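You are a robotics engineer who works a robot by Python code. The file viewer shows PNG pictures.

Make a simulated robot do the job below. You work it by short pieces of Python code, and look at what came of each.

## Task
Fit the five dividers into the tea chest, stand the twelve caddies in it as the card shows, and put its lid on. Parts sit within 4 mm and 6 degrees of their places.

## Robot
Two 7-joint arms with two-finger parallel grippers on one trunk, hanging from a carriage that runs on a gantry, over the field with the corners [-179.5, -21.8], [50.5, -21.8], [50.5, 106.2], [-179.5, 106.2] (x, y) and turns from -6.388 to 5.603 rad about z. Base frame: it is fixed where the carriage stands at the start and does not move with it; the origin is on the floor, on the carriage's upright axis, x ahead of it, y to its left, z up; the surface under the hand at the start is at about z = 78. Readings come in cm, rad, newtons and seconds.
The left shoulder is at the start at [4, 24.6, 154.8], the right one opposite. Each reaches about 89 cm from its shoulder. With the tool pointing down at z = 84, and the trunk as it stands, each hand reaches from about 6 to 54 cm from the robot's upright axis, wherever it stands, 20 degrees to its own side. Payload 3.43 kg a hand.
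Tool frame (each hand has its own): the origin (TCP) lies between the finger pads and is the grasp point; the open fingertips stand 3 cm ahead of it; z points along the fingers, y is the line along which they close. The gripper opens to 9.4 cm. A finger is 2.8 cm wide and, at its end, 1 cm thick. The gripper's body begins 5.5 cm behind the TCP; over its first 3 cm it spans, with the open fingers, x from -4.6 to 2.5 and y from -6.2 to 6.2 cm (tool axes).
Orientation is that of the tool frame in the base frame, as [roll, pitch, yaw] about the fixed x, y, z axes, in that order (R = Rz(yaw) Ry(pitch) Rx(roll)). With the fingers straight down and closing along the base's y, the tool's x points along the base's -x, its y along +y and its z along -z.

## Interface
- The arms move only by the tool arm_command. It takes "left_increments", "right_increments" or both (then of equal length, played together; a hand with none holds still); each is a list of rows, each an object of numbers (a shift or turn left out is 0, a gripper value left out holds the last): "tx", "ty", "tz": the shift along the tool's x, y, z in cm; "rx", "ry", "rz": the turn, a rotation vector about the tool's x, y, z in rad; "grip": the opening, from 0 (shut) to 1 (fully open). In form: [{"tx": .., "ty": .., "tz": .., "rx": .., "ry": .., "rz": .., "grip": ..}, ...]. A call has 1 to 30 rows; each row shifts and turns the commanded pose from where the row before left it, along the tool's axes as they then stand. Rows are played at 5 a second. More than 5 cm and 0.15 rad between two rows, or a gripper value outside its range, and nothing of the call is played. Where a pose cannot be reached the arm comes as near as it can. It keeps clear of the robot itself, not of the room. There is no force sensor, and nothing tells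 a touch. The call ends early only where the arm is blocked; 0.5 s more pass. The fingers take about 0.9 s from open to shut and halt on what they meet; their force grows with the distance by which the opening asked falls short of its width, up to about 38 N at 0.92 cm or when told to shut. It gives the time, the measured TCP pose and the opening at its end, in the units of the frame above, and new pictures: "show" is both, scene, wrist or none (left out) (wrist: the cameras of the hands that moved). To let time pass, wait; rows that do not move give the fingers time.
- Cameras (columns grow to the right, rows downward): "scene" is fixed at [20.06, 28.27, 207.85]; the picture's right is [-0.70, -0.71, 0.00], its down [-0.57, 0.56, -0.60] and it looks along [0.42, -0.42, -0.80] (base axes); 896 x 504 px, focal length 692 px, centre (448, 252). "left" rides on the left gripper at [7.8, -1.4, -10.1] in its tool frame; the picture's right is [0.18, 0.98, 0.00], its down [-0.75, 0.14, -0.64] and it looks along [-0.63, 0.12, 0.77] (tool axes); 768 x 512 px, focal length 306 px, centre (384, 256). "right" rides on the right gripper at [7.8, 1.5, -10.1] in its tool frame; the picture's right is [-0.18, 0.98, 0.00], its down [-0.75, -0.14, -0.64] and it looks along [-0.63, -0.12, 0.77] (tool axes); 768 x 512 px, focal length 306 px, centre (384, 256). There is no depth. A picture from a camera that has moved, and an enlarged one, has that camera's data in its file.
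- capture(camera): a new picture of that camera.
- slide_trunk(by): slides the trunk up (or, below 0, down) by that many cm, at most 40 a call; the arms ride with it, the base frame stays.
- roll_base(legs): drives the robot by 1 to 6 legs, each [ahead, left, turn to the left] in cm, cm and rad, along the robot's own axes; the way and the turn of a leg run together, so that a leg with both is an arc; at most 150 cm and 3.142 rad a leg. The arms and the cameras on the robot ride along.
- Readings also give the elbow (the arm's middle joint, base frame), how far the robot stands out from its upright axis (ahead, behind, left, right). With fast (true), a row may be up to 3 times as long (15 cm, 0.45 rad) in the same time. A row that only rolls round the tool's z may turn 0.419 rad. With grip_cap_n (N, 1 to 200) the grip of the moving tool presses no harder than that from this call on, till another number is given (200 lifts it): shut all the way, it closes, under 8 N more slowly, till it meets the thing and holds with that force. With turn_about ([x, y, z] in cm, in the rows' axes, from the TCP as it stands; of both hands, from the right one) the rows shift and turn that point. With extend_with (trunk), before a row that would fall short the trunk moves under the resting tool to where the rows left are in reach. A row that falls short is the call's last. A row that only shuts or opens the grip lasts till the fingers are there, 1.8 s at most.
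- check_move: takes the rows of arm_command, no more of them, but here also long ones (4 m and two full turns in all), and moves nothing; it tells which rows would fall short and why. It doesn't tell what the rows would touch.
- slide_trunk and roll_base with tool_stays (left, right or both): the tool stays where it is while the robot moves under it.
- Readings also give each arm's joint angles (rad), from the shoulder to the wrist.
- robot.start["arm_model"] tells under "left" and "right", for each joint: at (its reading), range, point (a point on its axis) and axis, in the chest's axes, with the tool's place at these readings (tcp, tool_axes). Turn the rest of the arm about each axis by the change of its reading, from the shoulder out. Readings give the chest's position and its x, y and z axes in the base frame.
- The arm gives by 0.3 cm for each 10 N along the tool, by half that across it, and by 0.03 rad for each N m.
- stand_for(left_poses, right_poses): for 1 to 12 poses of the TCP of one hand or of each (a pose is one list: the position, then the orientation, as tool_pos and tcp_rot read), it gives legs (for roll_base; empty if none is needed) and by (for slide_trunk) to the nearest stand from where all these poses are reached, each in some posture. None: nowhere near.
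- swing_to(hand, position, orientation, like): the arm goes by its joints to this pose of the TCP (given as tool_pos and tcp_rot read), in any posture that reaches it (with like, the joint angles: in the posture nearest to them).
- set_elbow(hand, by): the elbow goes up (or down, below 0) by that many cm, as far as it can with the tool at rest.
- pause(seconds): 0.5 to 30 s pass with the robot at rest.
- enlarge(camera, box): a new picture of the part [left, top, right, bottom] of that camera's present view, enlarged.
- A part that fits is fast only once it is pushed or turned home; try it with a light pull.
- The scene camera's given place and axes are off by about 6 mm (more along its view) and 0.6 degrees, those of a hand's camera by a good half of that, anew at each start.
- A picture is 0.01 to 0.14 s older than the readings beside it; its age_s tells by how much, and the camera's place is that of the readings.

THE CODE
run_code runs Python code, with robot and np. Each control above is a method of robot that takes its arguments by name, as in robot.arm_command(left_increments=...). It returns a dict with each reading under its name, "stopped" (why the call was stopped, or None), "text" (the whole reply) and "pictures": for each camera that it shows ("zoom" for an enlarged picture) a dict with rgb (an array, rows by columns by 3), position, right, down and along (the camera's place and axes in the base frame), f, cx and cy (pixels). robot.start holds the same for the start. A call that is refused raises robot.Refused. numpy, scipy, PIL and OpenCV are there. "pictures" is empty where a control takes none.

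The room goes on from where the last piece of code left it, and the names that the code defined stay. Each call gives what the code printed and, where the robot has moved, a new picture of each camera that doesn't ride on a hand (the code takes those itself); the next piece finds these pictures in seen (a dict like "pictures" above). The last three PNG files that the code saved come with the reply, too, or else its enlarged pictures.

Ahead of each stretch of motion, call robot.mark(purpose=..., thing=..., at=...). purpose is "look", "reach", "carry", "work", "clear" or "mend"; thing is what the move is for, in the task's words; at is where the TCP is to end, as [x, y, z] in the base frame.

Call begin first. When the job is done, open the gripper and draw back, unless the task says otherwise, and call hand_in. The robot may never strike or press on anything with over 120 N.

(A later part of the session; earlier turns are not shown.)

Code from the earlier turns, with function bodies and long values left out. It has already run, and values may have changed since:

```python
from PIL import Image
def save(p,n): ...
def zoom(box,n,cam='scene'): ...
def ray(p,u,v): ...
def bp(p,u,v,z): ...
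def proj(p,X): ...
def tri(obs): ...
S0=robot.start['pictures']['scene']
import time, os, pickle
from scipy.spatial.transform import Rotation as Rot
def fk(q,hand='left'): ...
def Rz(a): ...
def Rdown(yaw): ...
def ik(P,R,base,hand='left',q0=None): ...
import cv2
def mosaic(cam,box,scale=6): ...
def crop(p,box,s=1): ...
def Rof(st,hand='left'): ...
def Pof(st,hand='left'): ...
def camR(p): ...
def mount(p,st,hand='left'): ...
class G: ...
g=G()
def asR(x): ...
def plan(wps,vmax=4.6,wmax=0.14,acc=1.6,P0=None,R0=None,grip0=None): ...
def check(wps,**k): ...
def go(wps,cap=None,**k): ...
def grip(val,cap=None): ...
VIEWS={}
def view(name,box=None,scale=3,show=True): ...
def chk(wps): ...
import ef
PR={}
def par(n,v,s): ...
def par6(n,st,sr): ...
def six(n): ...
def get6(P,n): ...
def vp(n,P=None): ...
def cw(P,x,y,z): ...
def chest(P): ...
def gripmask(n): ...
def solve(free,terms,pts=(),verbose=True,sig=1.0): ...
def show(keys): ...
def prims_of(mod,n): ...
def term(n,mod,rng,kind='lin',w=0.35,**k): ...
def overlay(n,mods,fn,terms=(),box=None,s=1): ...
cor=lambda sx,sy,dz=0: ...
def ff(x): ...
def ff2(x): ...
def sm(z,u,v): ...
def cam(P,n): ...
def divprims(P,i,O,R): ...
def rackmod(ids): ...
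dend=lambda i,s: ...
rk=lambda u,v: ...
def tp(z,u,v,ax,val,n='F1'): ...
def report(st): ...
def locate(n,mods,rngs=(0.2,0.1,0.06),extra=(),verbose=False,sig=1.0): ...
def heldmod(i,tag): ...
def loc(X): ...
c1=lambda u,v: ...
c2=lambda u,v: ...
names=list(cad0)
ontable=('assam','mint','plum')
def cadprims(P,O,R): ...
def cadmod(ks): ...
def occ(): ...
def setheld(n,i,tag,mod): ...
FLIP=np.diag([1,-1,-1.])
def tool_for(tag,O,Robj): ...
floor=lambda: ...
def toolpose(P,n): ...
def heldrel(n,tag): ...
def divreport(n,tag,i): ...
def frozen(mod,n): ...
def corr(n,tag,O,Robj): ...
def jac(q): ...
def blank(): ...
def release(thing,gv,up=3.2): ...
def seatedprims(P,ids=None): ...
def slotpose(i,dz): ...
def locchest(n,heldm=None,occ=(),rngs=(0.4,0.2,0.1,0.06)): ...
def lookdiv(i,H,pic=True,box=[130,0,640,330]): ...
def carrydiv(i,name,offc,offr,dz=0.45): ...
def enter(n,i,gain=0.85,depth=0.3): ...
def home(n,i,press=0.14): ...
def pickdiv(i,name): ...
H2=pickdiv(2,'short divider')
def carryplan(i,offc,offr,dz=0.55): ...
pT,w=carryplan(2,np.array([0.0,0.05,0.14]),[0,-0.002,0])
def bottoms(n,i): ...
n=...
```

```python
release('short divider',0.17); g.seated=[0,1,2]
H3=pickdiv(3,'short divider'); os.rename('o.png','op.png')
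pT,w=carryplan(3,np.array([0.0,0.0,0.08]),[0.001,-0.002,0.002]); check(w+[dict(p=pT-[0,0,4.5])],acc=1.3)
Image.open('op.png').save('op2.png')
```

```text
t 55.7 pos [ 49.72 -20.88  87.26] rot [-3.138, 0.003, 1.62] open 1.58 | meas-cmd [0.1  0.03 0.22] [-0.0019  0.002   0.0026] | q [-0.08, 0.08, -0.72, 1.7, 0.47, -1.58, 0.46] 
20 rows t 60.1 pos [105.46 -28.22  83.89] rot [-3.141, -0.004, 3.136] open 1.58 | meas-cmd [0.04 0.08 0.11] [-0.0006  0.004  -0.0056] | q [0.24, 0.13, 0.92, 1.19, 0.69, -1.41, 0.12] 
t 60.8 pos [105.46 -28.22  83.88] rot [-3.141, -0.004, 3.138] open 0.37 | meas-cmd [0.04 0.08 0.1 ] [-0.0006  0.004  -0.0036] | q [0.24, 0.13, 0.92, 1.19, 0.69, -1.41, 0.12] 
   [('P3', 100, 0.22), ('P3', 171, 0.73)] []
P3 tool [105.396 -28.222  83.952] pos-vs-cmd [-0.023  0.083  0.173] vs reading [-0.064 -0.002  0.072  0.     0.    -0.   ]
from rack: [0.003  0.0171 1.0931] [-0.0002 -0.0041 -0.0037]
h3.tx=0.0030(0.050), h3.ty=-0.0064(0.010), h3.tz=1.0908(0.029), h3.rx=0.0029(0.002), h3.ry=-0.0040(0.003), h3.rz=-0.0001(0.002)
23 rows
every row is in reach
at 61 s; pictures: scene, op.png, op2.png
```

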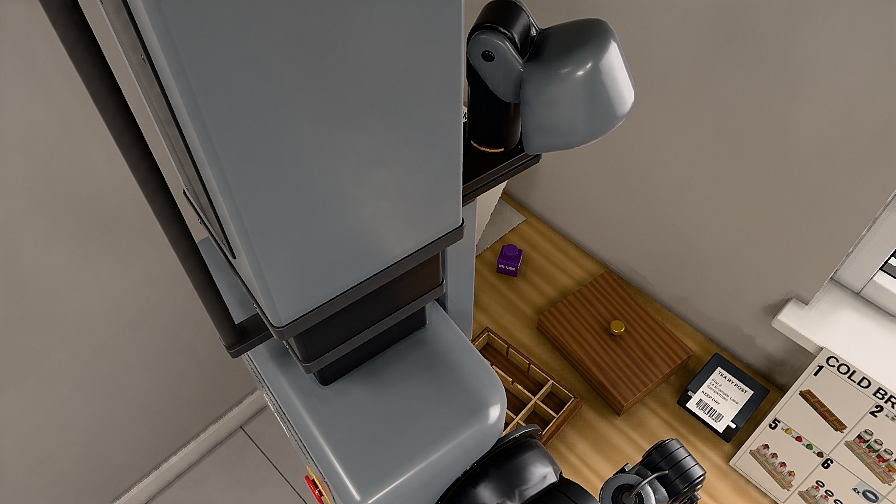

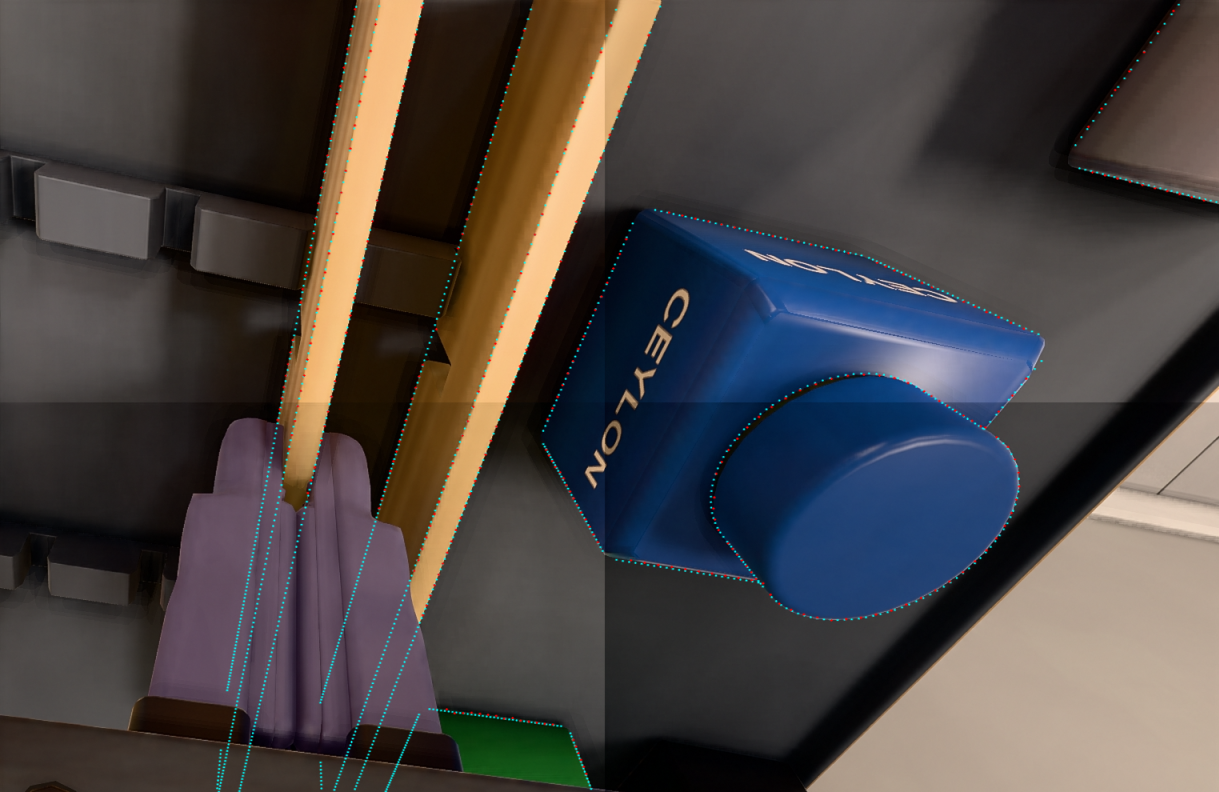

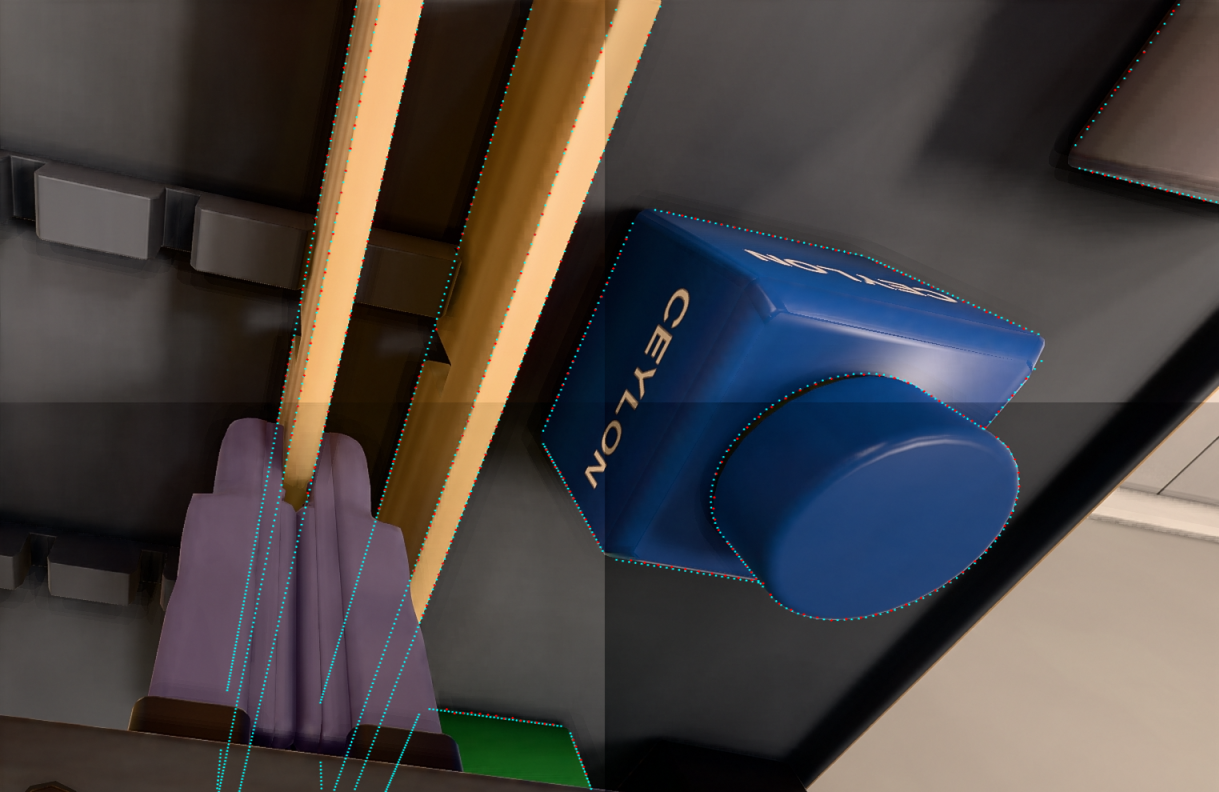

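```python
robot.mark(purpose='carry',thing='short divider',at=[float(pT[0]),float(pT[1]),84.1])
go(w,acc=1.3)
n=lookdiv(3,H3,box=[100,0,700,330])
```

```text
20 rows t 65.1 pos [ 55.07 -20.5   88.73] rot [-3.142, -0.006, 1.619] open 0.37 | meas-cmd [-0.04  0.11  0.22] [0.0029 0.0006 0.002 ] | q [-0.18, 0.15, -0.61, 1.85, 0.45, -1.63, 0.38] 
   [('V7', 308, 0.13)] []
V7 tool [ 55.105 -20.632  88.703] pos-vs-cmd [-0.009 -0.023  0.19 ] rot-vs-cmd [0.0027 0.0005 0.0019] vs reading [ 0.035 -0.132 -0.027 -0.    -0.    -0.   ]
h3.tx=0.0029(0.050), h3.ty=-0.0099(0.011), h3.tz=1.0946(0.030), h3.rx=0.0017(0.002), h3.ry=-0.0041(0.003), h3.rz=0.0002(0.002)
top [array([-0.013,  8.213, 87.623]), array([-0.017, -0.021, 87.608]), array([-0.02 , -8.255, 87.594])]
bottom [array([-0.018,  8.219, 83.65 ]), array([-0.022, -0.014, 83.636]), array([-0.025, -8.248, 83.622])]
at 65 s; pictures: scene, o.png
```

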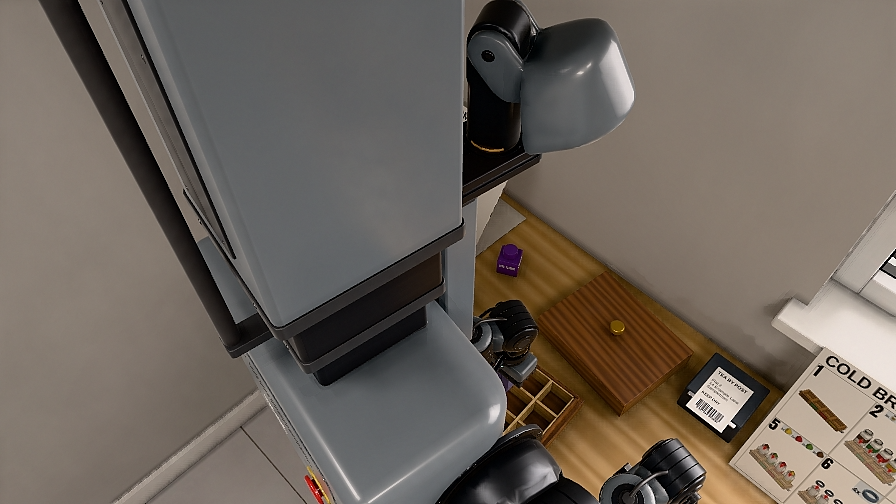

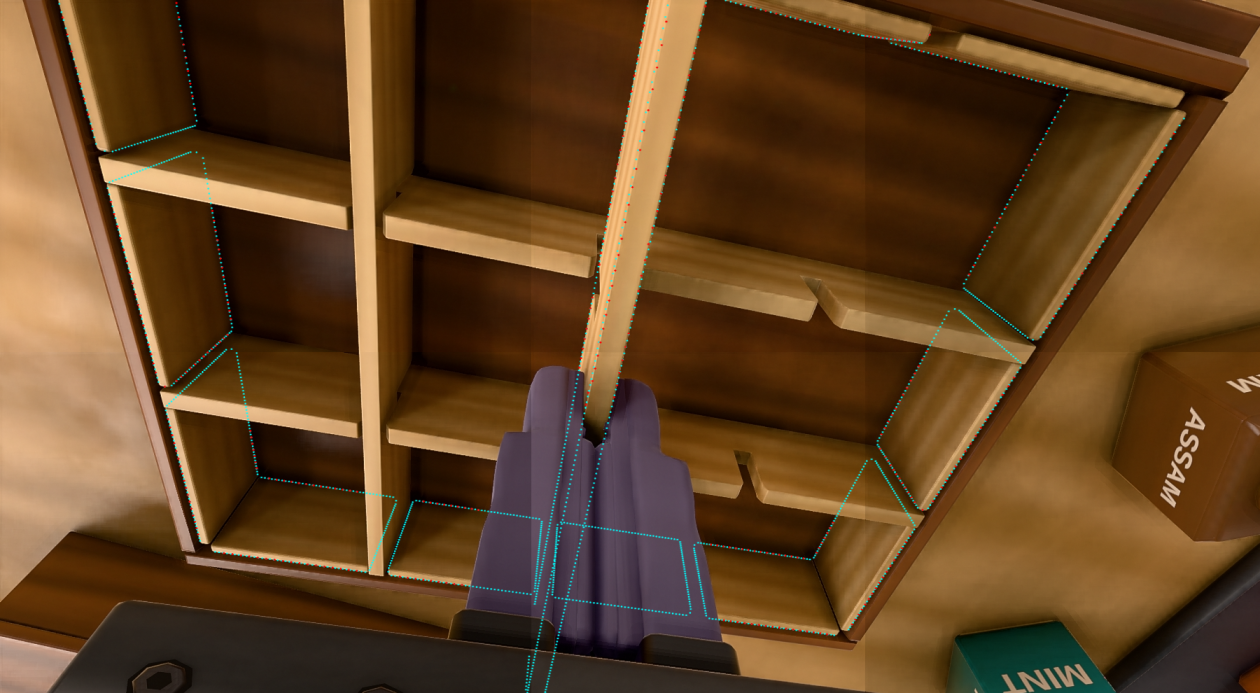

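```python
enter(n,3); n=lookdiv(3,H3,pic=False,box=[100,0,700,330])
if max(bottoms(n,3))<PR['c.zt']-0.15:
    home(n,3); n=lookdiv(3,H3,pic=True,box=[60,0,768,330]); print(floor())
```

```text
4 rows t 66.3 pos [ 55.27 -20.52  87.62] rot [-3.14, -0.006, 1.621] open 0.37 | meas-cmd [0.14 0.07 0.06] [0.0039 0.0035 0.0037] | q [-0.19, 0.14, -0.6, 1.82, 0.45, -1.6, 0.37] 
   [('V8', 306, 0.15)] []
V8 tool [ 55.192 -20.615  87.715] pos-vs-cmd [ 0.065 -0.027  0.159] rot-vs-cmd [0.0037 0.0029 0.0025] vs reading [-0.078 -0.095  0.095 -0.    -0.001 -0.001]
h3.tx=0.0030(0.050), h3.ty=-0.0105(0.011), h3.tz=1.0943(0.030), h3.rx=0.0020(0.002), h3.ry=-0.0041(0.003), h3.rz=0.0000(0.002)
top [array([ 0.062,  8.225, 86.634]), array([ 0.068, -0.009, 86.62 ]), array([ 0.074, -8.242, 86.607])]
bottom [array([ 0.05 ,  8.231, 82.661]), array([ 0.056, -0.002, 82.648]), array([ 0.062, -8.236, 82.634])]
5 rows t 67.6 pos [ 55.08 -20.53  84.22] rot [3.141, -0.007, 1.621] open 0.37 | meas-cmd [0.   0.05 0.34] [0.005  0.0014 0.0037] | q [-0.2, 0.08, -0.55, 1.71, 0.43, -1.49, 0.34] 
   [('V9', 224, 0.18)] []
V9 tool [ 55.072 -20.564  84.175] pos-vs-cmd [-0.004  0.019  0.3  ] rot-vs-cmd [0.0051 0.0011 0.0026] vs reading [-0.008 -0.034 -0.045  0.    -0.    -0.001]
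h3.tx=0.0030(0.050), h3.ty=-0.0107(0.010), h3.tz=1.0921(0.029), h3.rx=0.0010(0.002), h3.ry=-0.0040(0.003), h3.rz=-0.0000(0.002)
top [array([-0.054,  8.283, 83.109]), array([-0.047,  0.049, 83.083]), array([-0.04 , -8.184, 83.058])]
bottom [array([-0.055,  8.295, 79.136]), array([-0.048,  0.062, 79.111]), array([-0.041, -8.172, 79.085])]
79.10675555688537
at 68 s; pictures: scene, n.png, o.png
```

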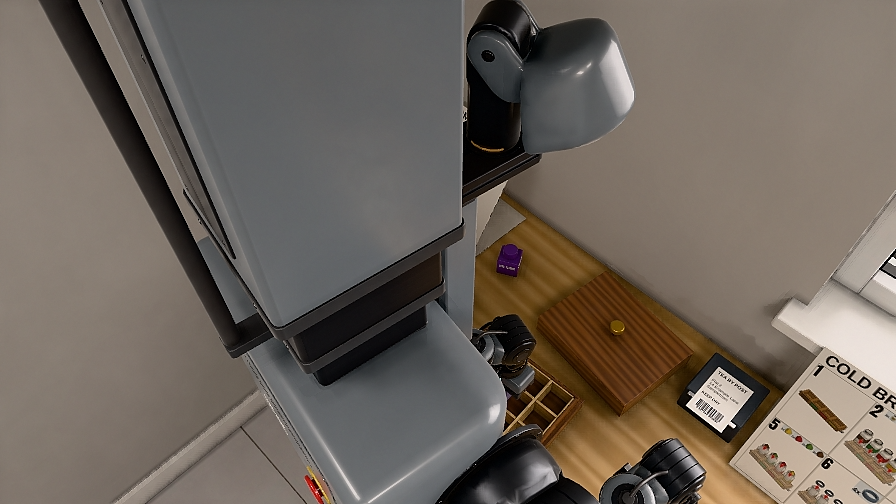

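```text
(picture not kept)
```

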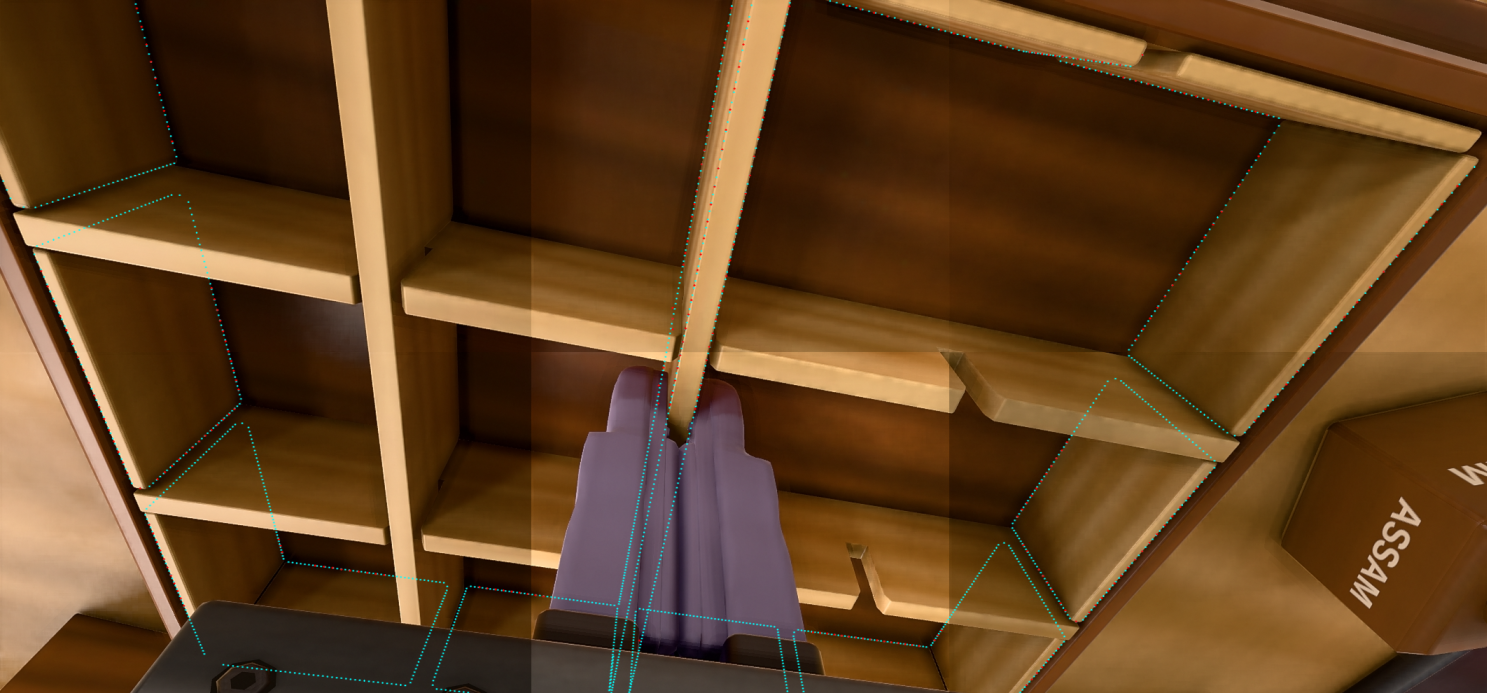

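```python
release('short divider',0.17); g.seated=[0,1,2,3]
H4=pickdiv(4,'short divider')
pT,w=carryplan(4,np.array([0.01,0.0,0.14]),[0.003,0.0,0.002]); check(w+[dict(p=pT-[0,0,4.5])],acc=1.3)
```

```text
t 69.3 pos [ 55.11 -20.49  87.31] rot [3.141, -0.006, 1.619] open 1.58 | meas-cmd [0.03 0.09 0.23] [0.004  0.0013 0.0017] | q [-0.19, 0.13, -0.6, 1.81, 0.45, -1.58, 0.37] 
19 rows t 73.4 pos [105.35 -25.46  83.98] rot [-3.141, 0.0, 3.139] open 1.58 | meas-cmd [-0.07  0.15  0.2 ] [-0.0006  0.     -0.0026] | q [0.18, 0.1, 0.94, 1.28, 0.71, -1.44, 0.09] 
t 74.4 pos [105.33 -25.45  83.95] rot [-3.141, 0.0, 3.139] open 0.37 | meas-cmd [-0.09  0.16  0.17] [-0.0006  0.     -0.0026] | q [0.18, 0.1, 0.94, 1.28, 0.71, -1.44, 0.09] 
   [('P4', 169, 0.93)] []
P4 tool [105.288 -25.52   84.017] pos-vs-cmd [-0.131  0.09   0.238] vs reading [-0.042 -0.07   0.067  0.     0.     0.   ]
from rack: [-0.101   0.0112  1.1576] [-0.0005 -0.0002 -0.0026]
h4.tx=-0.1011(0.050), h4.ty=-0.0074(0.010), h4.tz=1.1568(0.029), h4.rx=0.0006(0.002), h4.ry=-0.0001(0.003), h4.rz=-0.0002(0.002)
23 rows
every row is in reach
at 74 s; pictures: scene, o.png
```

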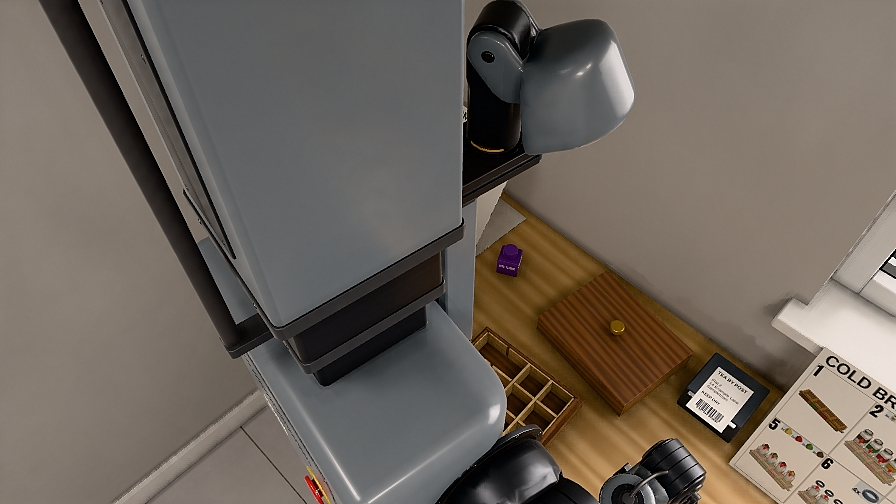

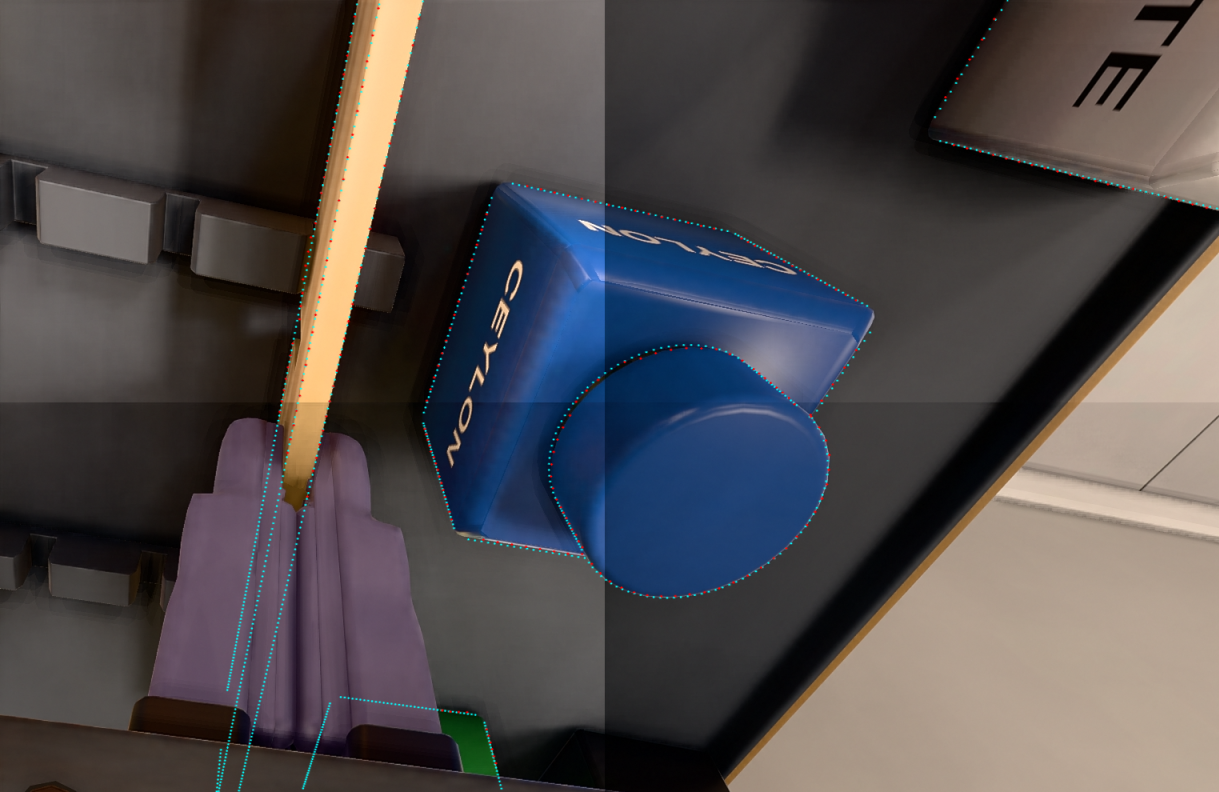

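```python
robot.mark(purpose='carry',thing='short divider',at=[float(pT[0]),float(pT[1]),84.2])
go(w,acc=1.3)
n=lookdiv(4,H4,box=[30,0,640,330],pic=False)
O,R=heldrel(n,'h4'); e=loc(O)-[5.5,0,0]
if np.abs(e[:2]).max()<0.15:
    enter(n,4); n=lookdiv(4,H4,pic=False,box=[30,0,640,330])
    if max(bottoms(n,4))<PR['c.zt']-0.15:
        home(n,4); n=lookdiv(4,H4,pic=True,box=[0,0,700,330]); print(floor())
```

```text
20 rows t 78.7 pos [ 60.76 -20.04  88.7 ] rot [3.141, 0.002, 1.613] open 0.37 | meas-cmd [0.16 0.19 0.18] [ 0.0009 -0.0001 -0.0039] | q [-0.3, 0.17, -0.47, 1.94, 0.45, -1.6, 0.25] 
   [('V10', 242, 0.17)] []
V10 tool [ 60.665 -20.173  88.608] pos-vs-cmd [0.068 0.062 0.09 ] rot-vs-cmd [ 0.0005 -0.0003 -0.0036] vs reading [-0.095 -0.133 -0.092 -0.    -0.     0.   ]
h4.tx=-0.1010(0.050), h4.ty=-0.0103(0.011), h4.tz=1.1583(0.030), h4.rx=0.0018(0.002), h4.ry=-0.0001(0.003), h4.rz=0.0001(0.002)
top [array([ 5.607,  8.289, 87.43 ]), array([ 5.558,  0.056, 87.45 ]), array([ 5.509, -8.177, 87.471])]
bottom [array([ 5.603,  8.28 , 83.457]), array([ 5.554,  0.046, 83.478]), array([ 5.505, -8.187, 83.498])]
4 rows t 79.8 pos [ 60.68 -20.2   87.93] rot [3.139, 0.004, 1.614] open 0.37 | meas-cmd [0.13 0.09 0.21] [-0.0028 -0.0016 -0.0071] | q [-0.3, 0.16, -0.46, 1.91, 0.44, -1.58, 0.24] 
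   [('V11', 228, 0.15)] []
V11 tool [ 60.591 -20.27   87.868] pos-vs-cmd [0.042 0.017 0.148] rot-vs-cmd [-0.0028 -0.0015 -0.0062] vs reading [-0.089 -0.07  -0.062 -0.     0.     0.001]
h4.tx=-0.1010(0.050), h4.ty=-0.0108(0.011), h4.tz=1.1582(0.030), h4.rx=0.0018(0.002), h4.ry=-0.0001(0.003), h4.rz=0.0001(0.002)
top [array([ 5.517,  8.194, 86.677]), array([ 5.481, -0.04 , 86.711]), array([ 5.445, -8.273, 86.744])]
bottom [array([ 5.52 ,  8.177, 82.704]), array([ 5.483, -0.056, 82.738]), array([ 5.447, -8.29 , 82.772])]
6 rows t 81.5 pos [ 60.64 -20.19  84.31] rot [-3.141, -0.002, 1.619] open 0.37 | meas-cmd [0.08 0.07 0.36] [ 0.0031  0.0019 -0.0021] | q [-0.31, 0.09, -0.4, 1.8, 0.42, -1.47, 0.2] 
   [('V12', 176, 0.16)] []
V12 tool [ 60.563 -20.214  84.238] pos-vs-cmd [0.002 0.048 0.288] rot-vs-cmd [ 0.0031  0.002  -0.0014] vs reading [-0.077 -0.024 -0.072  0.     0.     0.001]
h4.tx=-0.1010(0.050), h4.ty=-0.0124(0.010), h4.tz=1.1569(0.030), h4.rx=0.0004(0.002), h4.ry=0.0000(0.003), h4.rz=0.0004(0.002)
top [array([ 5.449,  8.258, 83.098]), array([ 5.451,  0.025, 83.081]), array([ 5.453, -8.209, 83.064])]
bottom [array([ 5.444,  8.267, 79.125]), array([ 5.446,  0.033, 79.108]), array([ 5.448, -8.2  , 79.091])]
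79.10675555688537
at 81 s; pictures: scene, n.png, o.png
```

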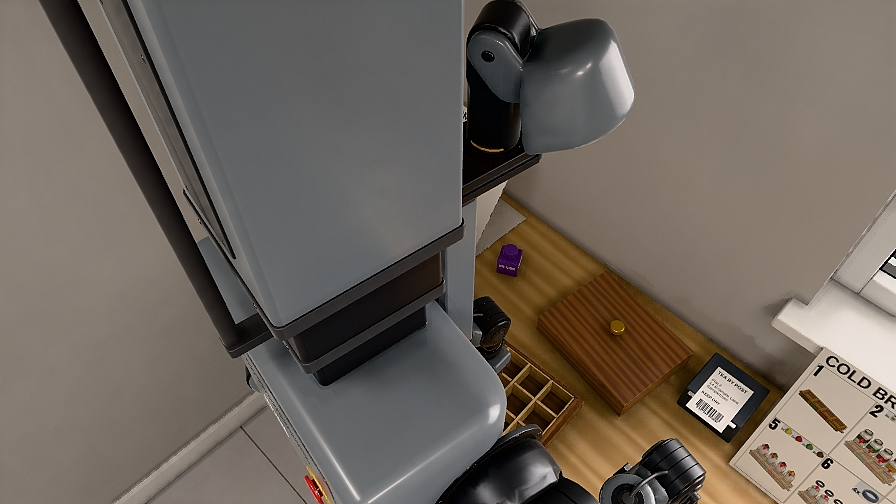

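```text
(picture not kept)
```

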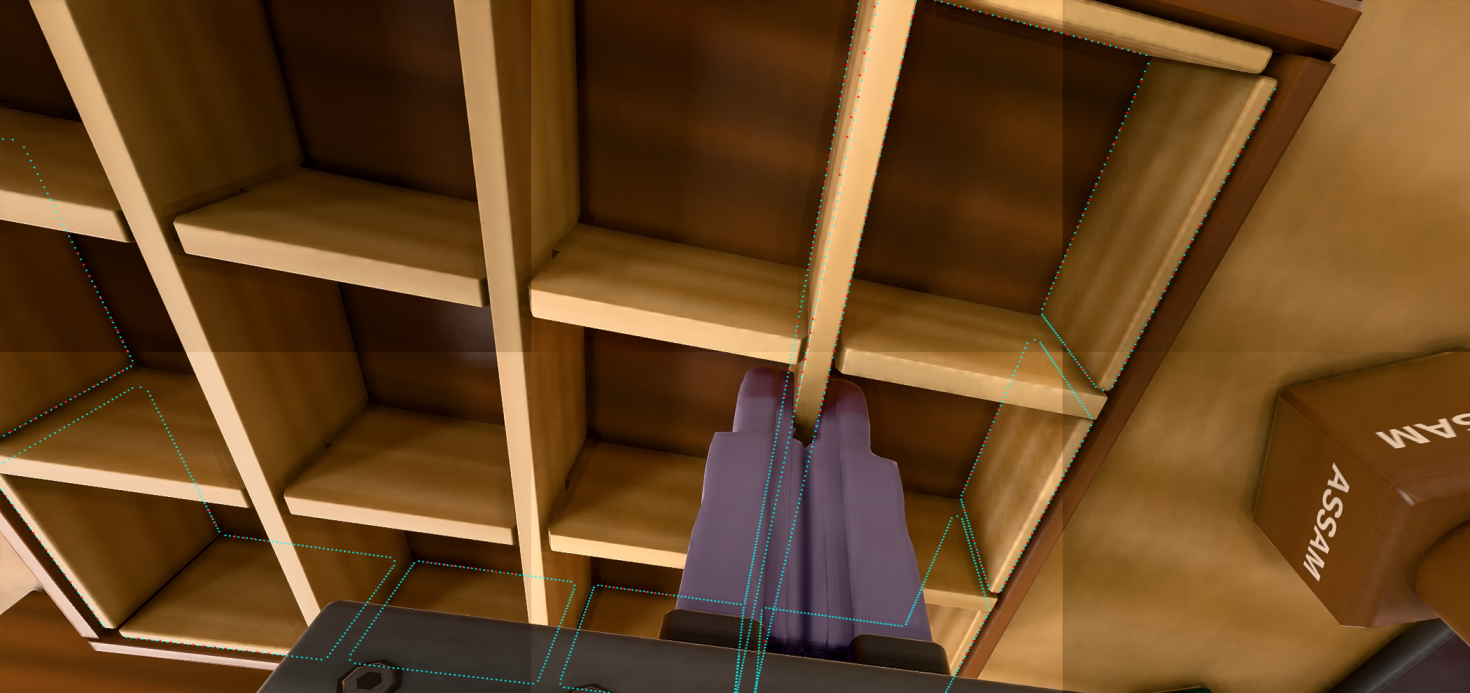

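```python
g.seated=[0,1,2,3,4]
S0v=vp('S'); S0v.update(f=S0['f'],cx=448.,cy=252.)
L1v=vp('L1')
print('back wall/table edge',[bp(L1v,u,v,78.2) for u,v in [(300,673),(1000,688)]])
for y in(-63,-64,-65):
    o,d=ray(S0v,395.5,30); print('corner',o+d*(y-o[1])/d[1])
print('floor junction',[bp(S0v,u,v,0) for u,v in [(128,503),(305,372)]])
print('table end',[bp(vp('S'),u,v,78.2) for u,v in [(36,464),(720,8)]])
CELL={}
for r_,row in enumerate([['assam','mint','lemon','smoky'],['rose','white','ceylon','chai'],['sencha','berry','oolong','plum']]):
    for c_,k in enumerate(row): CELL[k]=(8.25-5.5*c_,-5.5+5.5*r_)
print(CELL)
def z0of(k): return PR['k.z1' if k in ontable else 'k.z0']
GZ=8.05
def pickpose(k,quad): return np.array([PR[k+'.x'],PR[k+'.y'],z0of(k)+GZ]),PR[k+'.yaw']+quad*np.pi/2
for k,quad in [('assam',1),('mint',1),('plum',1),('assam',2),('rose',2),('oolong',2),('white',2),('chai',2),('ceylon',2),('sencha',2),('smoky',2),('berry',2),('lemon',2)]:
    p,y=pickpose(k,quad); c=cw(PR,*CELL[k],floor()+GZ); yc=PR['c.yaw']+quad*np.pi/2
    print(k,end=' '); P=g.P.copy();R=g.R.copy();rows=[]
    for pp,yy in [([g.P[0],g.P[1],92],1.62),([p[0],p[1],92],y),(p,y),([p[0],p[1],95.5],y),([c[0],c[1],95.5],yc),(c,yc)]:
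        R2=asR(yy); t=R.T@(np.array(pp)-P); rv=Rot.from_matrix(R.T@R2).as_rotvec()
        rows.append(dict(tx=float(t[0]),ty=float(t[1]),tz=float(t[2]),rx=float(rv[0]),ry=float(rv[1]),rz=float(rv[2]))); P=np.array(pp,float);R=R2
    print(robot.check_move(left_increments=rows)['text'])
blank()
```

```text
back wall/table edge [array([ 42.5237, -62.135 ,  78.2   ]), array([ 82.6854, -61.9188,  78.2   ])]
corner [130.7307 -63.     106.0941]
corner [131.9418 -64.     104.9833]
corner [133.1528 -65.     103.8726]
floor junction [array([132.7006,  51.536 ,   0.    ]), array([129.6914, -11.839 ,   0.    ])]
table end [array([127.3635,  -7.8531,  78.2   ]), array([127.2473, -43.1386,  78.2   ])]
{'assam': (8.25, -5.5), 'mint': (2.75, -5.5), 'lemon': (-2.75, -5.5), 'smoky': (-8.25, -5.5), 'rose': (8.25, 0.0), 'white': (2.75, 0.0), 'ceylon': (-2.75, 0.0), 'chai': (-8.25, 0.0), 'sencha': (8.25, 5.5), 'berry': (2.75, 5.5), 'oolong': (-2.75, 5.5), 'plum': (-8.25, 5.5)}
assam every row is in reach
mint every row is in reach
plum every row is in reach
assam every row is in reach
rose every row is in reach
oolong every row is in reach
white every row is in reach
chai every row is in reach
ceylon every row is in reach
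sencha every row is in reach
smoky left hand would fall short: row 4 (row 4: the arm would meet the robot's body; short by 2.1 cm and 0.0 rad; another posture of the arm reaches the last pose; with extend_with the robot looks for a place from which the rows are in reach)
berry every row is in reach
lemon every row is in reach
at 81 s; pictures: scene, n.png
```

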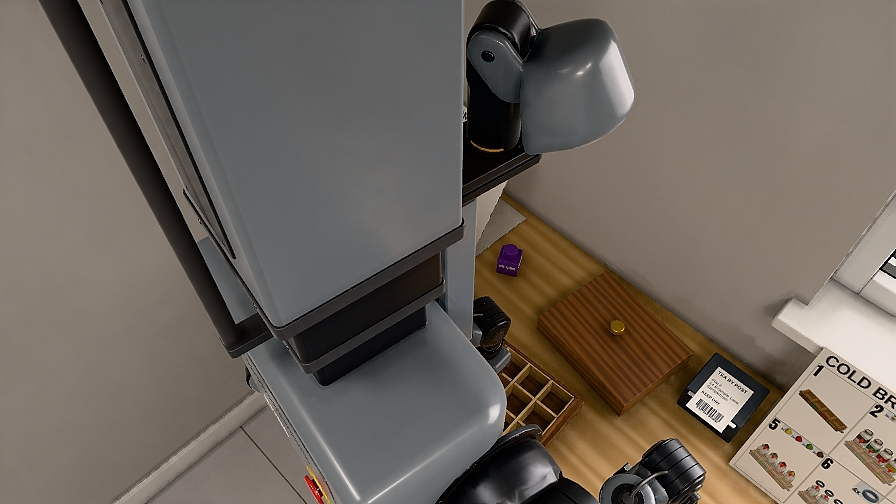

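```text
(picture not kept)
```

```python
g.free=list(names); g.placed=[]
GOPEN=0.47
def placedprims(P): return sum([cadprims(P,cw(P,*CELL[k],P['c.zt']-P['c.hl']),ef.Rz(P['c.yaw'])) for k in g.placed],[])
def clearz(a,b,half,skip=()):
    """highest thing under the way from a to b"""
    a=np.array(a[:2]);b=np.array(b[:2]); z=83.1
    obs=[(np.array([PR[k+'.x'],PR[k+'.y']]),z0of(k)+6.85) for k in g.free if k not in skip]+[(cw(PR,*CELL[k],0)[:2],floor()+6.85) for k in g.placed if k not in skip]
    for c,zt in obs:
        t=np.clip((c-a)@(b-a)/((b-a)@(b-a)),0,1)
        if np.linalg.norm(a+t*(b-a)-c)<half+3.4: z=max(z,zt)
    return z
def heldcad(tag):
    def mod(P,n):
        p,R=toolpose(P,n); t,dR=get6(P,tag); return cadprims(P,p+R@t,R@dR@FLIP)
    mod.perview=True; return mod
def fitheld(n,k,H,rngs,verbose=False):
    for rng in rngs:
        TH=term(n,H,rng,'lab',thr=0.02,step=0.15,usemask=False,mask_=None) if False else ef.match(VIEWS[n],cam(PR,n),prims_of(H,n),rng,'lab',thr=0.02,step=0.15,occ=fingers(n),mask=bodymask(n))
        TH=[(n,H,TH,0.3)]; solve(six('h'+k),TH,verbose=rng==rngs[-1])
    show(six('h'+k)); return TH
def fingers(n,op=None):
    p,R=toolpose(PR,n); op=VIEWS[n]['open'] if op is None else op; out=[]
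    for s in(-1,1):
        out.append(dict(c=p+R@[0,s*(op/2+0.55),-1.2],R=R,h=[1.55,0.75,4.35])); out.append(dict(c=p+R@[0,s*(op/2+0.7),-2.7],R=R,h=[1.75,1.15,3.3]))
    return out
def bodymask(n):
    V=VIEWS[n]; m=np.zeros(V['rgb'].shape[:2],np.uint8); s=V['f']/306.4
    poly=(np.array([[0,512],[0,470],[85,372],[155,278],[592,331],[645,428],[700,512]])-[384,256])*s+[V['cx'],V['cy']]
    cv2.fillPoly(m,[poly.astype(np.int32)],1); return m>0
def vw(n,box):
    V=view(n,box,3,show=False); V['open']=g.st['left_opening']; cam(PR,n); return V
def pickcad(k,quad,dyaw=0.0):
    p,y=pickpose(k,quad); y+=dyaw; robot.mark(purpose='reach',thing=k+' caddy',at=[float(v) for v in p]); pc=p-[0.0,0.06,0.12]
    zt=max(clearz(g.P,p,3.5)+3.0+1.8,g.P[2]+0.5,pc[2]+3.6)
    w=[dict(p=[g.P[0],g.P[1],zt],b=2.5),dict(p=[pc[0],pc[1],zt],r=y,g=GOPEN,b=1.8),dict(p=pc,v=1.3)]
    rows=plan(w,acc=1.4)[0]; txt=robot.check_move(left_increments=rows[:30])['text']
    assert 'every row' in txt,txt
    go(w,acc=1.4); grip(0.0,cap=25); g.free.remove(k)
    n='P'+k; vw(n,[200,0,600,330]); tp_,R=toolpose(PR,n); tp_=0.5*(tp_+g.P+[0,0.06,0.12])
    t=R.T@(np.array([PR[k+'.x'],PR[k+'.y'],z0of(k)])-tp_); dr=Rot.from_matrix(R.T@ef.Rz(PR[k+'.yaw']+quad*np.pi/2)@FLIP).as_rotvec(); print('expected',t,dr)
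    tag='h'+k
    for a,v,s in [('tx',t[0],.15),('ty',0,.04),('tz',t[2],.12),('rx',0,.004),('ry',dr[1],.005),('rz',dr[2],.04)]: par(tag+'.'+a,v,s)
    H=heldcad(tag); TH=fitheld(n,k,H,(0.25,0.15,0.08)); overlay(n,[H],'o.png',TH,s=0.9); return H
release('short divider',0.3)
HK=pickcad('assam',1)
```

```text
t 83.3 pos [ 60.58 -20.18  87.21] rot [-3.141, -0.002, 1.619] open 2.79 | meas-cmd [0.02 0.08 0.06] [ 0.0031  0.0019 -0.0021] | q [-0.3, 0.14, -0.44, 1.89, 0.44, -1.56, 0.23] 
10 rows t 85.9 pos [ 76.49 -18.53  86.18] rot [3.141, 0.001, 2.084] open 4.68 | meas-cmd [-0.03  0.11  0.05] [-0.0006 -0.001  -0.0006] | q [-0.46, -0.11, 0.13, 1.96, 0.52, -1.48, -0.0] 
t 87.5 pos [ 76.48 -18.51  86.18] rot [3.141, 0.001, 2.084] open 3.1 | meas-cmd [-0.04  0.13  0.05] [-0.0006 -0.001  -0.0006] | q [-0.46, -0.11, 0.13, 1.96, 0.52, -1.48, -0.0] 
expected [-0.0336 -0.0048  8.0168] [ 0.0006  0.001  -0.0006]
   [('Passam', 126, 0.43)] []
hassam.tx=-0.0270(0.015), hassam.ty=-0.0074(0.017), hassam.tz=8.0766(0.036), hassam.rx=-0.0002(0.003), hassam.ry=0.0049(0.004), hassam.rz=0.0053(0.008)
at 88 s; pictures: scene, o.png
```

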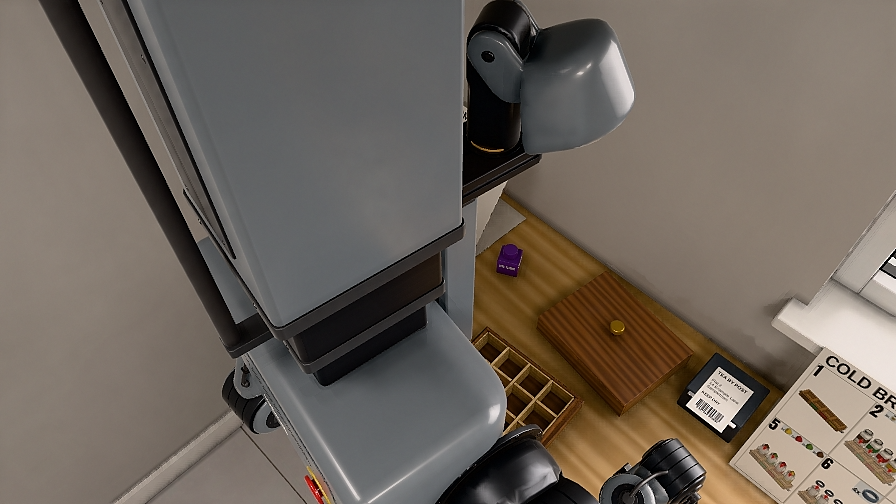

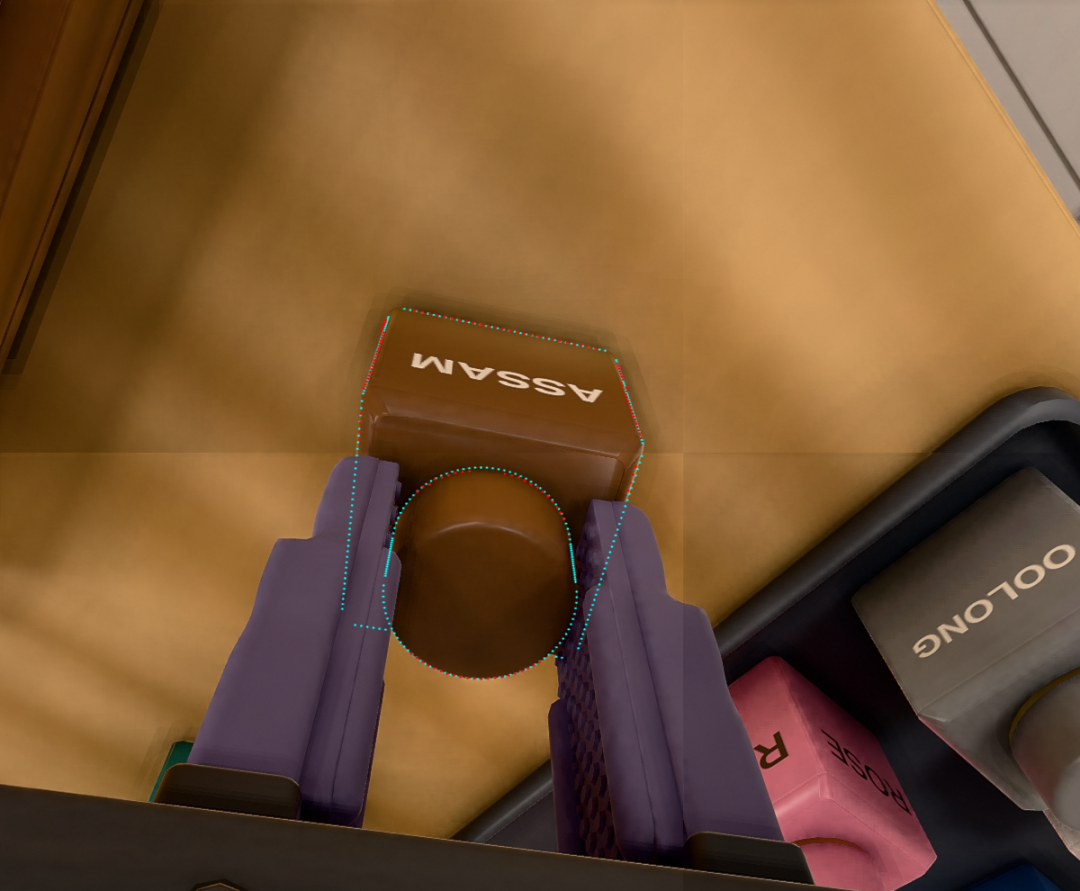

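```python
DT=lambda: floor()+PR['d.h']
def cellpose(k,quad,zb): return cw(PR,*CELL[k],zb),ef.Rz(PR['c.yaw']+quad*np.pi/2)
def gridmod(P): 
    pr=seatedprims(P)
    for p in pr:
        sk=p['skip']; p['skip']=(lambda u,ax,sk=sk: sk(u,ax) or u[2]!=1 or ax!=0); p['crease']=False
    return pr
def locgrid(n,H,rngs=(0.3,0.15,0.08)):
    for rng in rngs:
        oc=[dict(p,grow=0.15) for p in placedprims(PR)]+([dict(p,grow=0.12) for p in prims_of(H,n)] if H else [])+fingers(n)
        T=[]
        for mod,o2,w_ in((chest,[dict(p,grow=0.08) for p in seatedprims(PR)],0.35),(gridmod,[],0.08)):
            M=ef.match(VIEWS[n],cam(PR,n),mod(PR),max(rng,0.12) if mod is gridmod else rng,'lin',occ=oc+o2,mask=bodymask(n))
            if M is not None and len(M['q']): T.append((n,mod,M,w_))
        solve(six(n),T,verbose=rng==rngs[-1])
    p,R=toolpose(PR,n); print(n,'tool',np.round(p,3),'pos-vs-cmd',np.round(p-VIEWS[n]['cP'],3),'rot-vs-cmd',np.round(Rot.from_matrix(R@VIEWS[n]['cR'].T).as_rotvec(),4),'vs reading',np.round([PR[k] for k in six(n)],3),'sd',np.round([g.sd[k] for k in six(n)[:3]],3))
    return T
def lookcad(k,quad,H,pic=True,box=[0,0,768,330]):
    g.k+=1; n=f'V{g.k}'; vw(n,box); T=locgrid(n,H); TH=fitheld(n,k,H,(0.1,0.06))
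    O,R=heldrel(n,'h'+k); e=loc(O)-[*CELL[k],floor()]; dr=Rot.from_matrix(R@ef.Rz(PR['c.yaw']+quad*np.pi/2).T).as_rotvec()
    print('   >>',k,'bottom vs cell',np.round(e,3),'rot',np.round(dr,4))
    if pic: overlay(n,[chest,H],'o.png',T+TH,s=0.6)
    else: blank()
    return n,e,dr
def carrycad(k,quad,off=np.array([0.01,0.02,0.12])):
    pT,RT=tool_for('h'+k,*cellpose(k,quad,DT()+0.55)); p=pT-off
    robot.mark(purpose='carry',thing=k+' caddy',at=[float(pT[0]),float(pT[1]),float(floor()+GZ)])
    zt=max(clearz(g.P,p,3.6)+GZ+1.4,p[2]+1.6)
    w=[dict(p=[g.P[0],g.P[1],zt],b=2.5),dict(p=[p[0],p[1],zt],r=RT,b=min(2.2,zt-p[2]-0.8)),dict(p=p+[0,0,0.7],v=1.3),dict(p=p,v=0.6)]
    rows=plan(w+[dict(p=p-[0,0,4.6])],acc=1.3)[0]; txt=robot.check_move(left_increments=rows[:30])['text']
    assert 'every row' in txt,txt
    go(w,acc=1.3)
carrycad('assam',1)
n,e,dr=lookcad('assam',1,HK)
```

```text
10 rows t 89.8 pos [ 63.51 -25.52  91.83] rot [3.141, 0.004, 1.624] open 3.1 | meas-cmd [-0.1   0.13  0.24] [ 0.0009 -0.0007 -0.0004] | q [-0.2, 0.13, -0.32, 1.93, 0.41, -1.7, 0.15] 
   [('V13', 171, 0.16), ('V13', 158, 2.19)] []
V13 tool [ 63.516 -25.566  91.807] pos-vs-cmd [-0.097  0.084  0.221] rot-vs-cmd [ 0.0009 -0.0007 -0.0009] vs reading [ 0.006 -0.046 -0.023 -0.     0.    -0.001] sd [0.014 0.017 0.018]
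   [('V13', 121, 0.19)] []
hassam.tx=-0.0064(0.014), hassam.ty=-0.0098(0.017), hassam.tz=8.0347(0.034), hassam.rx=-0.0002(0.003), hassam.ry=0.0020(0.004), hassam.rz=0.0028(0.008)
   >> assam bottom vs cell [-0.1    0.097  4.665] rot [-0.002  -0.0008  0.0016]
at 90 s; pictures: scene, o.png
```

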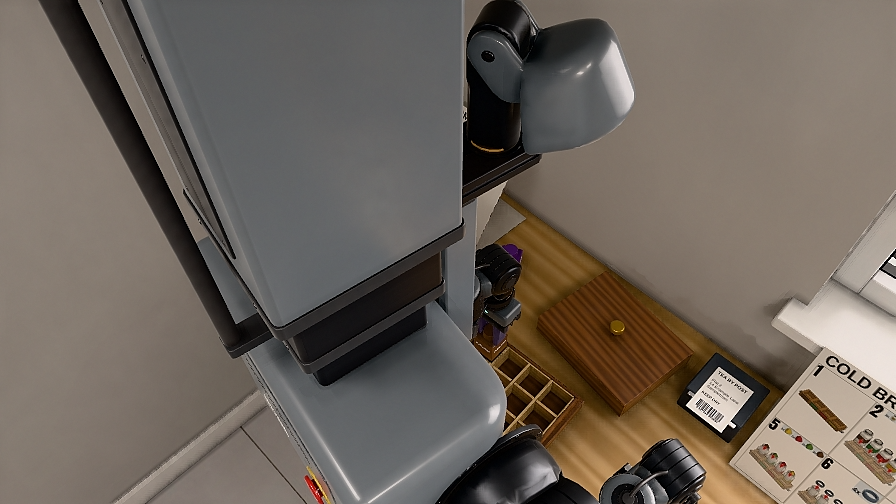

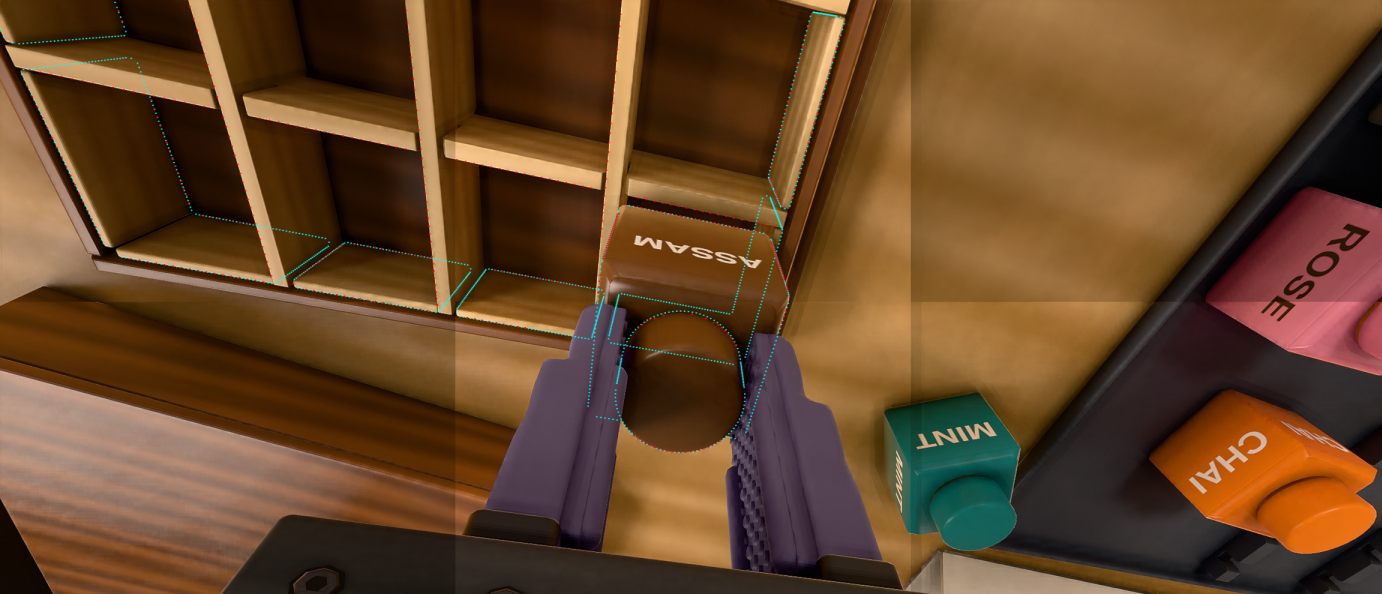

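```python
def entercad(n,k,quad,gain=0.9,depth=0.55):
    V=VIEWS[n]; p_,R_=corr(n,'h'+k,*cellpose(k,quad,DT()+0.1)); d=p_-V['cP']; d[:2]*=gain; p_=V['cP']+d
    R_=ef.rv(Rot.from_matrix(R_@V['cR'].T).as_rotvec()*0.7)@V['cR']
    go([dict(p=p_,r=R_,v=0.35),dict(p=p_-[0,0,0.1+depth],v=0.35)])
def homecad(n,k,quad,press=0.1):
    V=VIEWS[n]; p_,R_=corr(n,'h'+k,*cellpose(k,quad,floor())); d=p_-V['cP']; d[:2]*=0.6; p_=V['cP']+d
    go([dict(p=p_-[0,0,press],v=1.2)],acc=0.9)
def insertcad(n,k,quad,H):
    entercad(n,k,quad); n,e,dr=lookcad(k,quad,H,pic=False)
    if e[2]<PR['d.h']-0.35 and np.abs(dr).max()<0.03:
        homecad(n,k,quad); n,e,dr=lookcad(k,quad,H); return n,e,dr,abs(e[2])<0.15
    print('NOT IN'); overlay(n,[chest,H],'o.png',s=0.6); return n,e,dr,False
n,e,dr,ok=insertcad(n,'assam',1,HK); print(ok)
```

```text
4 rows t 90.9 pos [ 63.64 -25.64  90.54] rot [-3.14, 0.002, 1.624] open 3.1 | meas-cmd [-0.07  0.11  0.2 ] [0.0014 0.001  0.0007] | q [-0.21, 0.11, -0.3, 1.9, 0.4, -1.67, 0.13] 
   [('V14', 166, 0.21), ('V14', 141, 1.97)] []
V14 tool [ 63.712 -25.664  90.487] pos-vs-cmd [-0.     0.083  0.144] rot-vs-cmd [0.0013 0.0006 0.    ] vs reading [ 0.072 -0.024 -0.053 -0.    -0.    -0.001] sd [0.013 0.016 0.018]
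   [('V14', 120, 0.46)] []
hassam.tx=-0.0102(0.015), hassam.ty=-0.0160(0.017), hassam.tz=8.0231(0.036), hassam.rx=0.0006(0.003), hassam.ry=0.0006(0.004), hassam.rz=0.0008(0.009)
   >> assam bottom vs cell [0.071 0.001 3.358] rot [-0.0016  0.0017  0.0034]
5 rows t 92.2 pos [ 63.73 -25.62  87.25] rot [3.141, 0.002, 1.624] open 3.1 | meas-cmd [0.07 0.14 0.36] [ 0.0015 -0.0012  0.0007] | q [-0.22, 0.07, -0.27, 1.81, 0.39, -1.58, 0.1] 
   [('V15', 150, 0.16), ('V15', 127, 2.61)] []
V15 tool [ 63.724 -25.606  87.248] pos-vs-cmd [0.062 0.151 0.362] rot-vs-cmd [ 0.0015 -0.0012  0.0003] vs reading [-0.006  0.014 -0.002 -0.     0.    -0.   ] sd [0.01  0.014 0.017]
   [('V15', 108, 0.83)] []
hassam.tx=-0.0314(0.018), hassam.ty=-0.0068(0.020), hassam.tz=8.0574(0.039), hassam.rx=-0.0009(0.003), hassam.ry=0.0014(0.004), hassam.rz=0.0018(0.010)
   >> assam bottom vs cell [0.109 0.038 0.084] rot [-0.0005 -0.0015  0.0026]
True
at 92 s; pictures: scene, n.png, o.png
```

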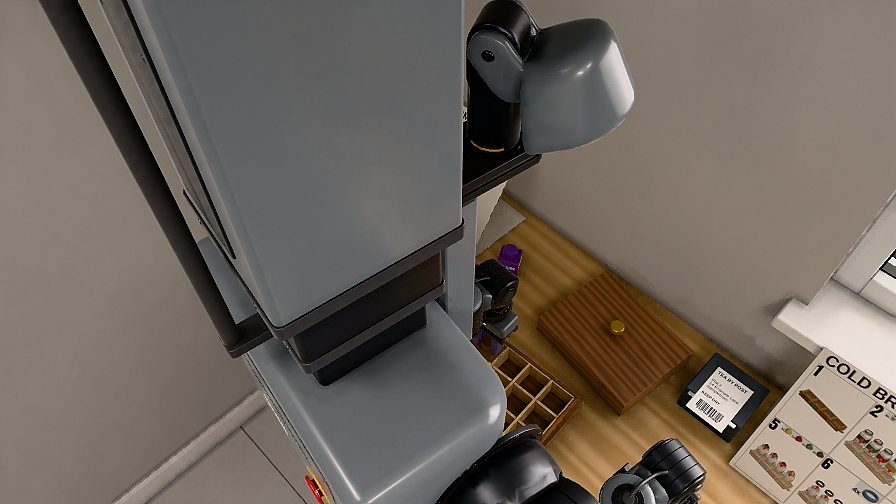

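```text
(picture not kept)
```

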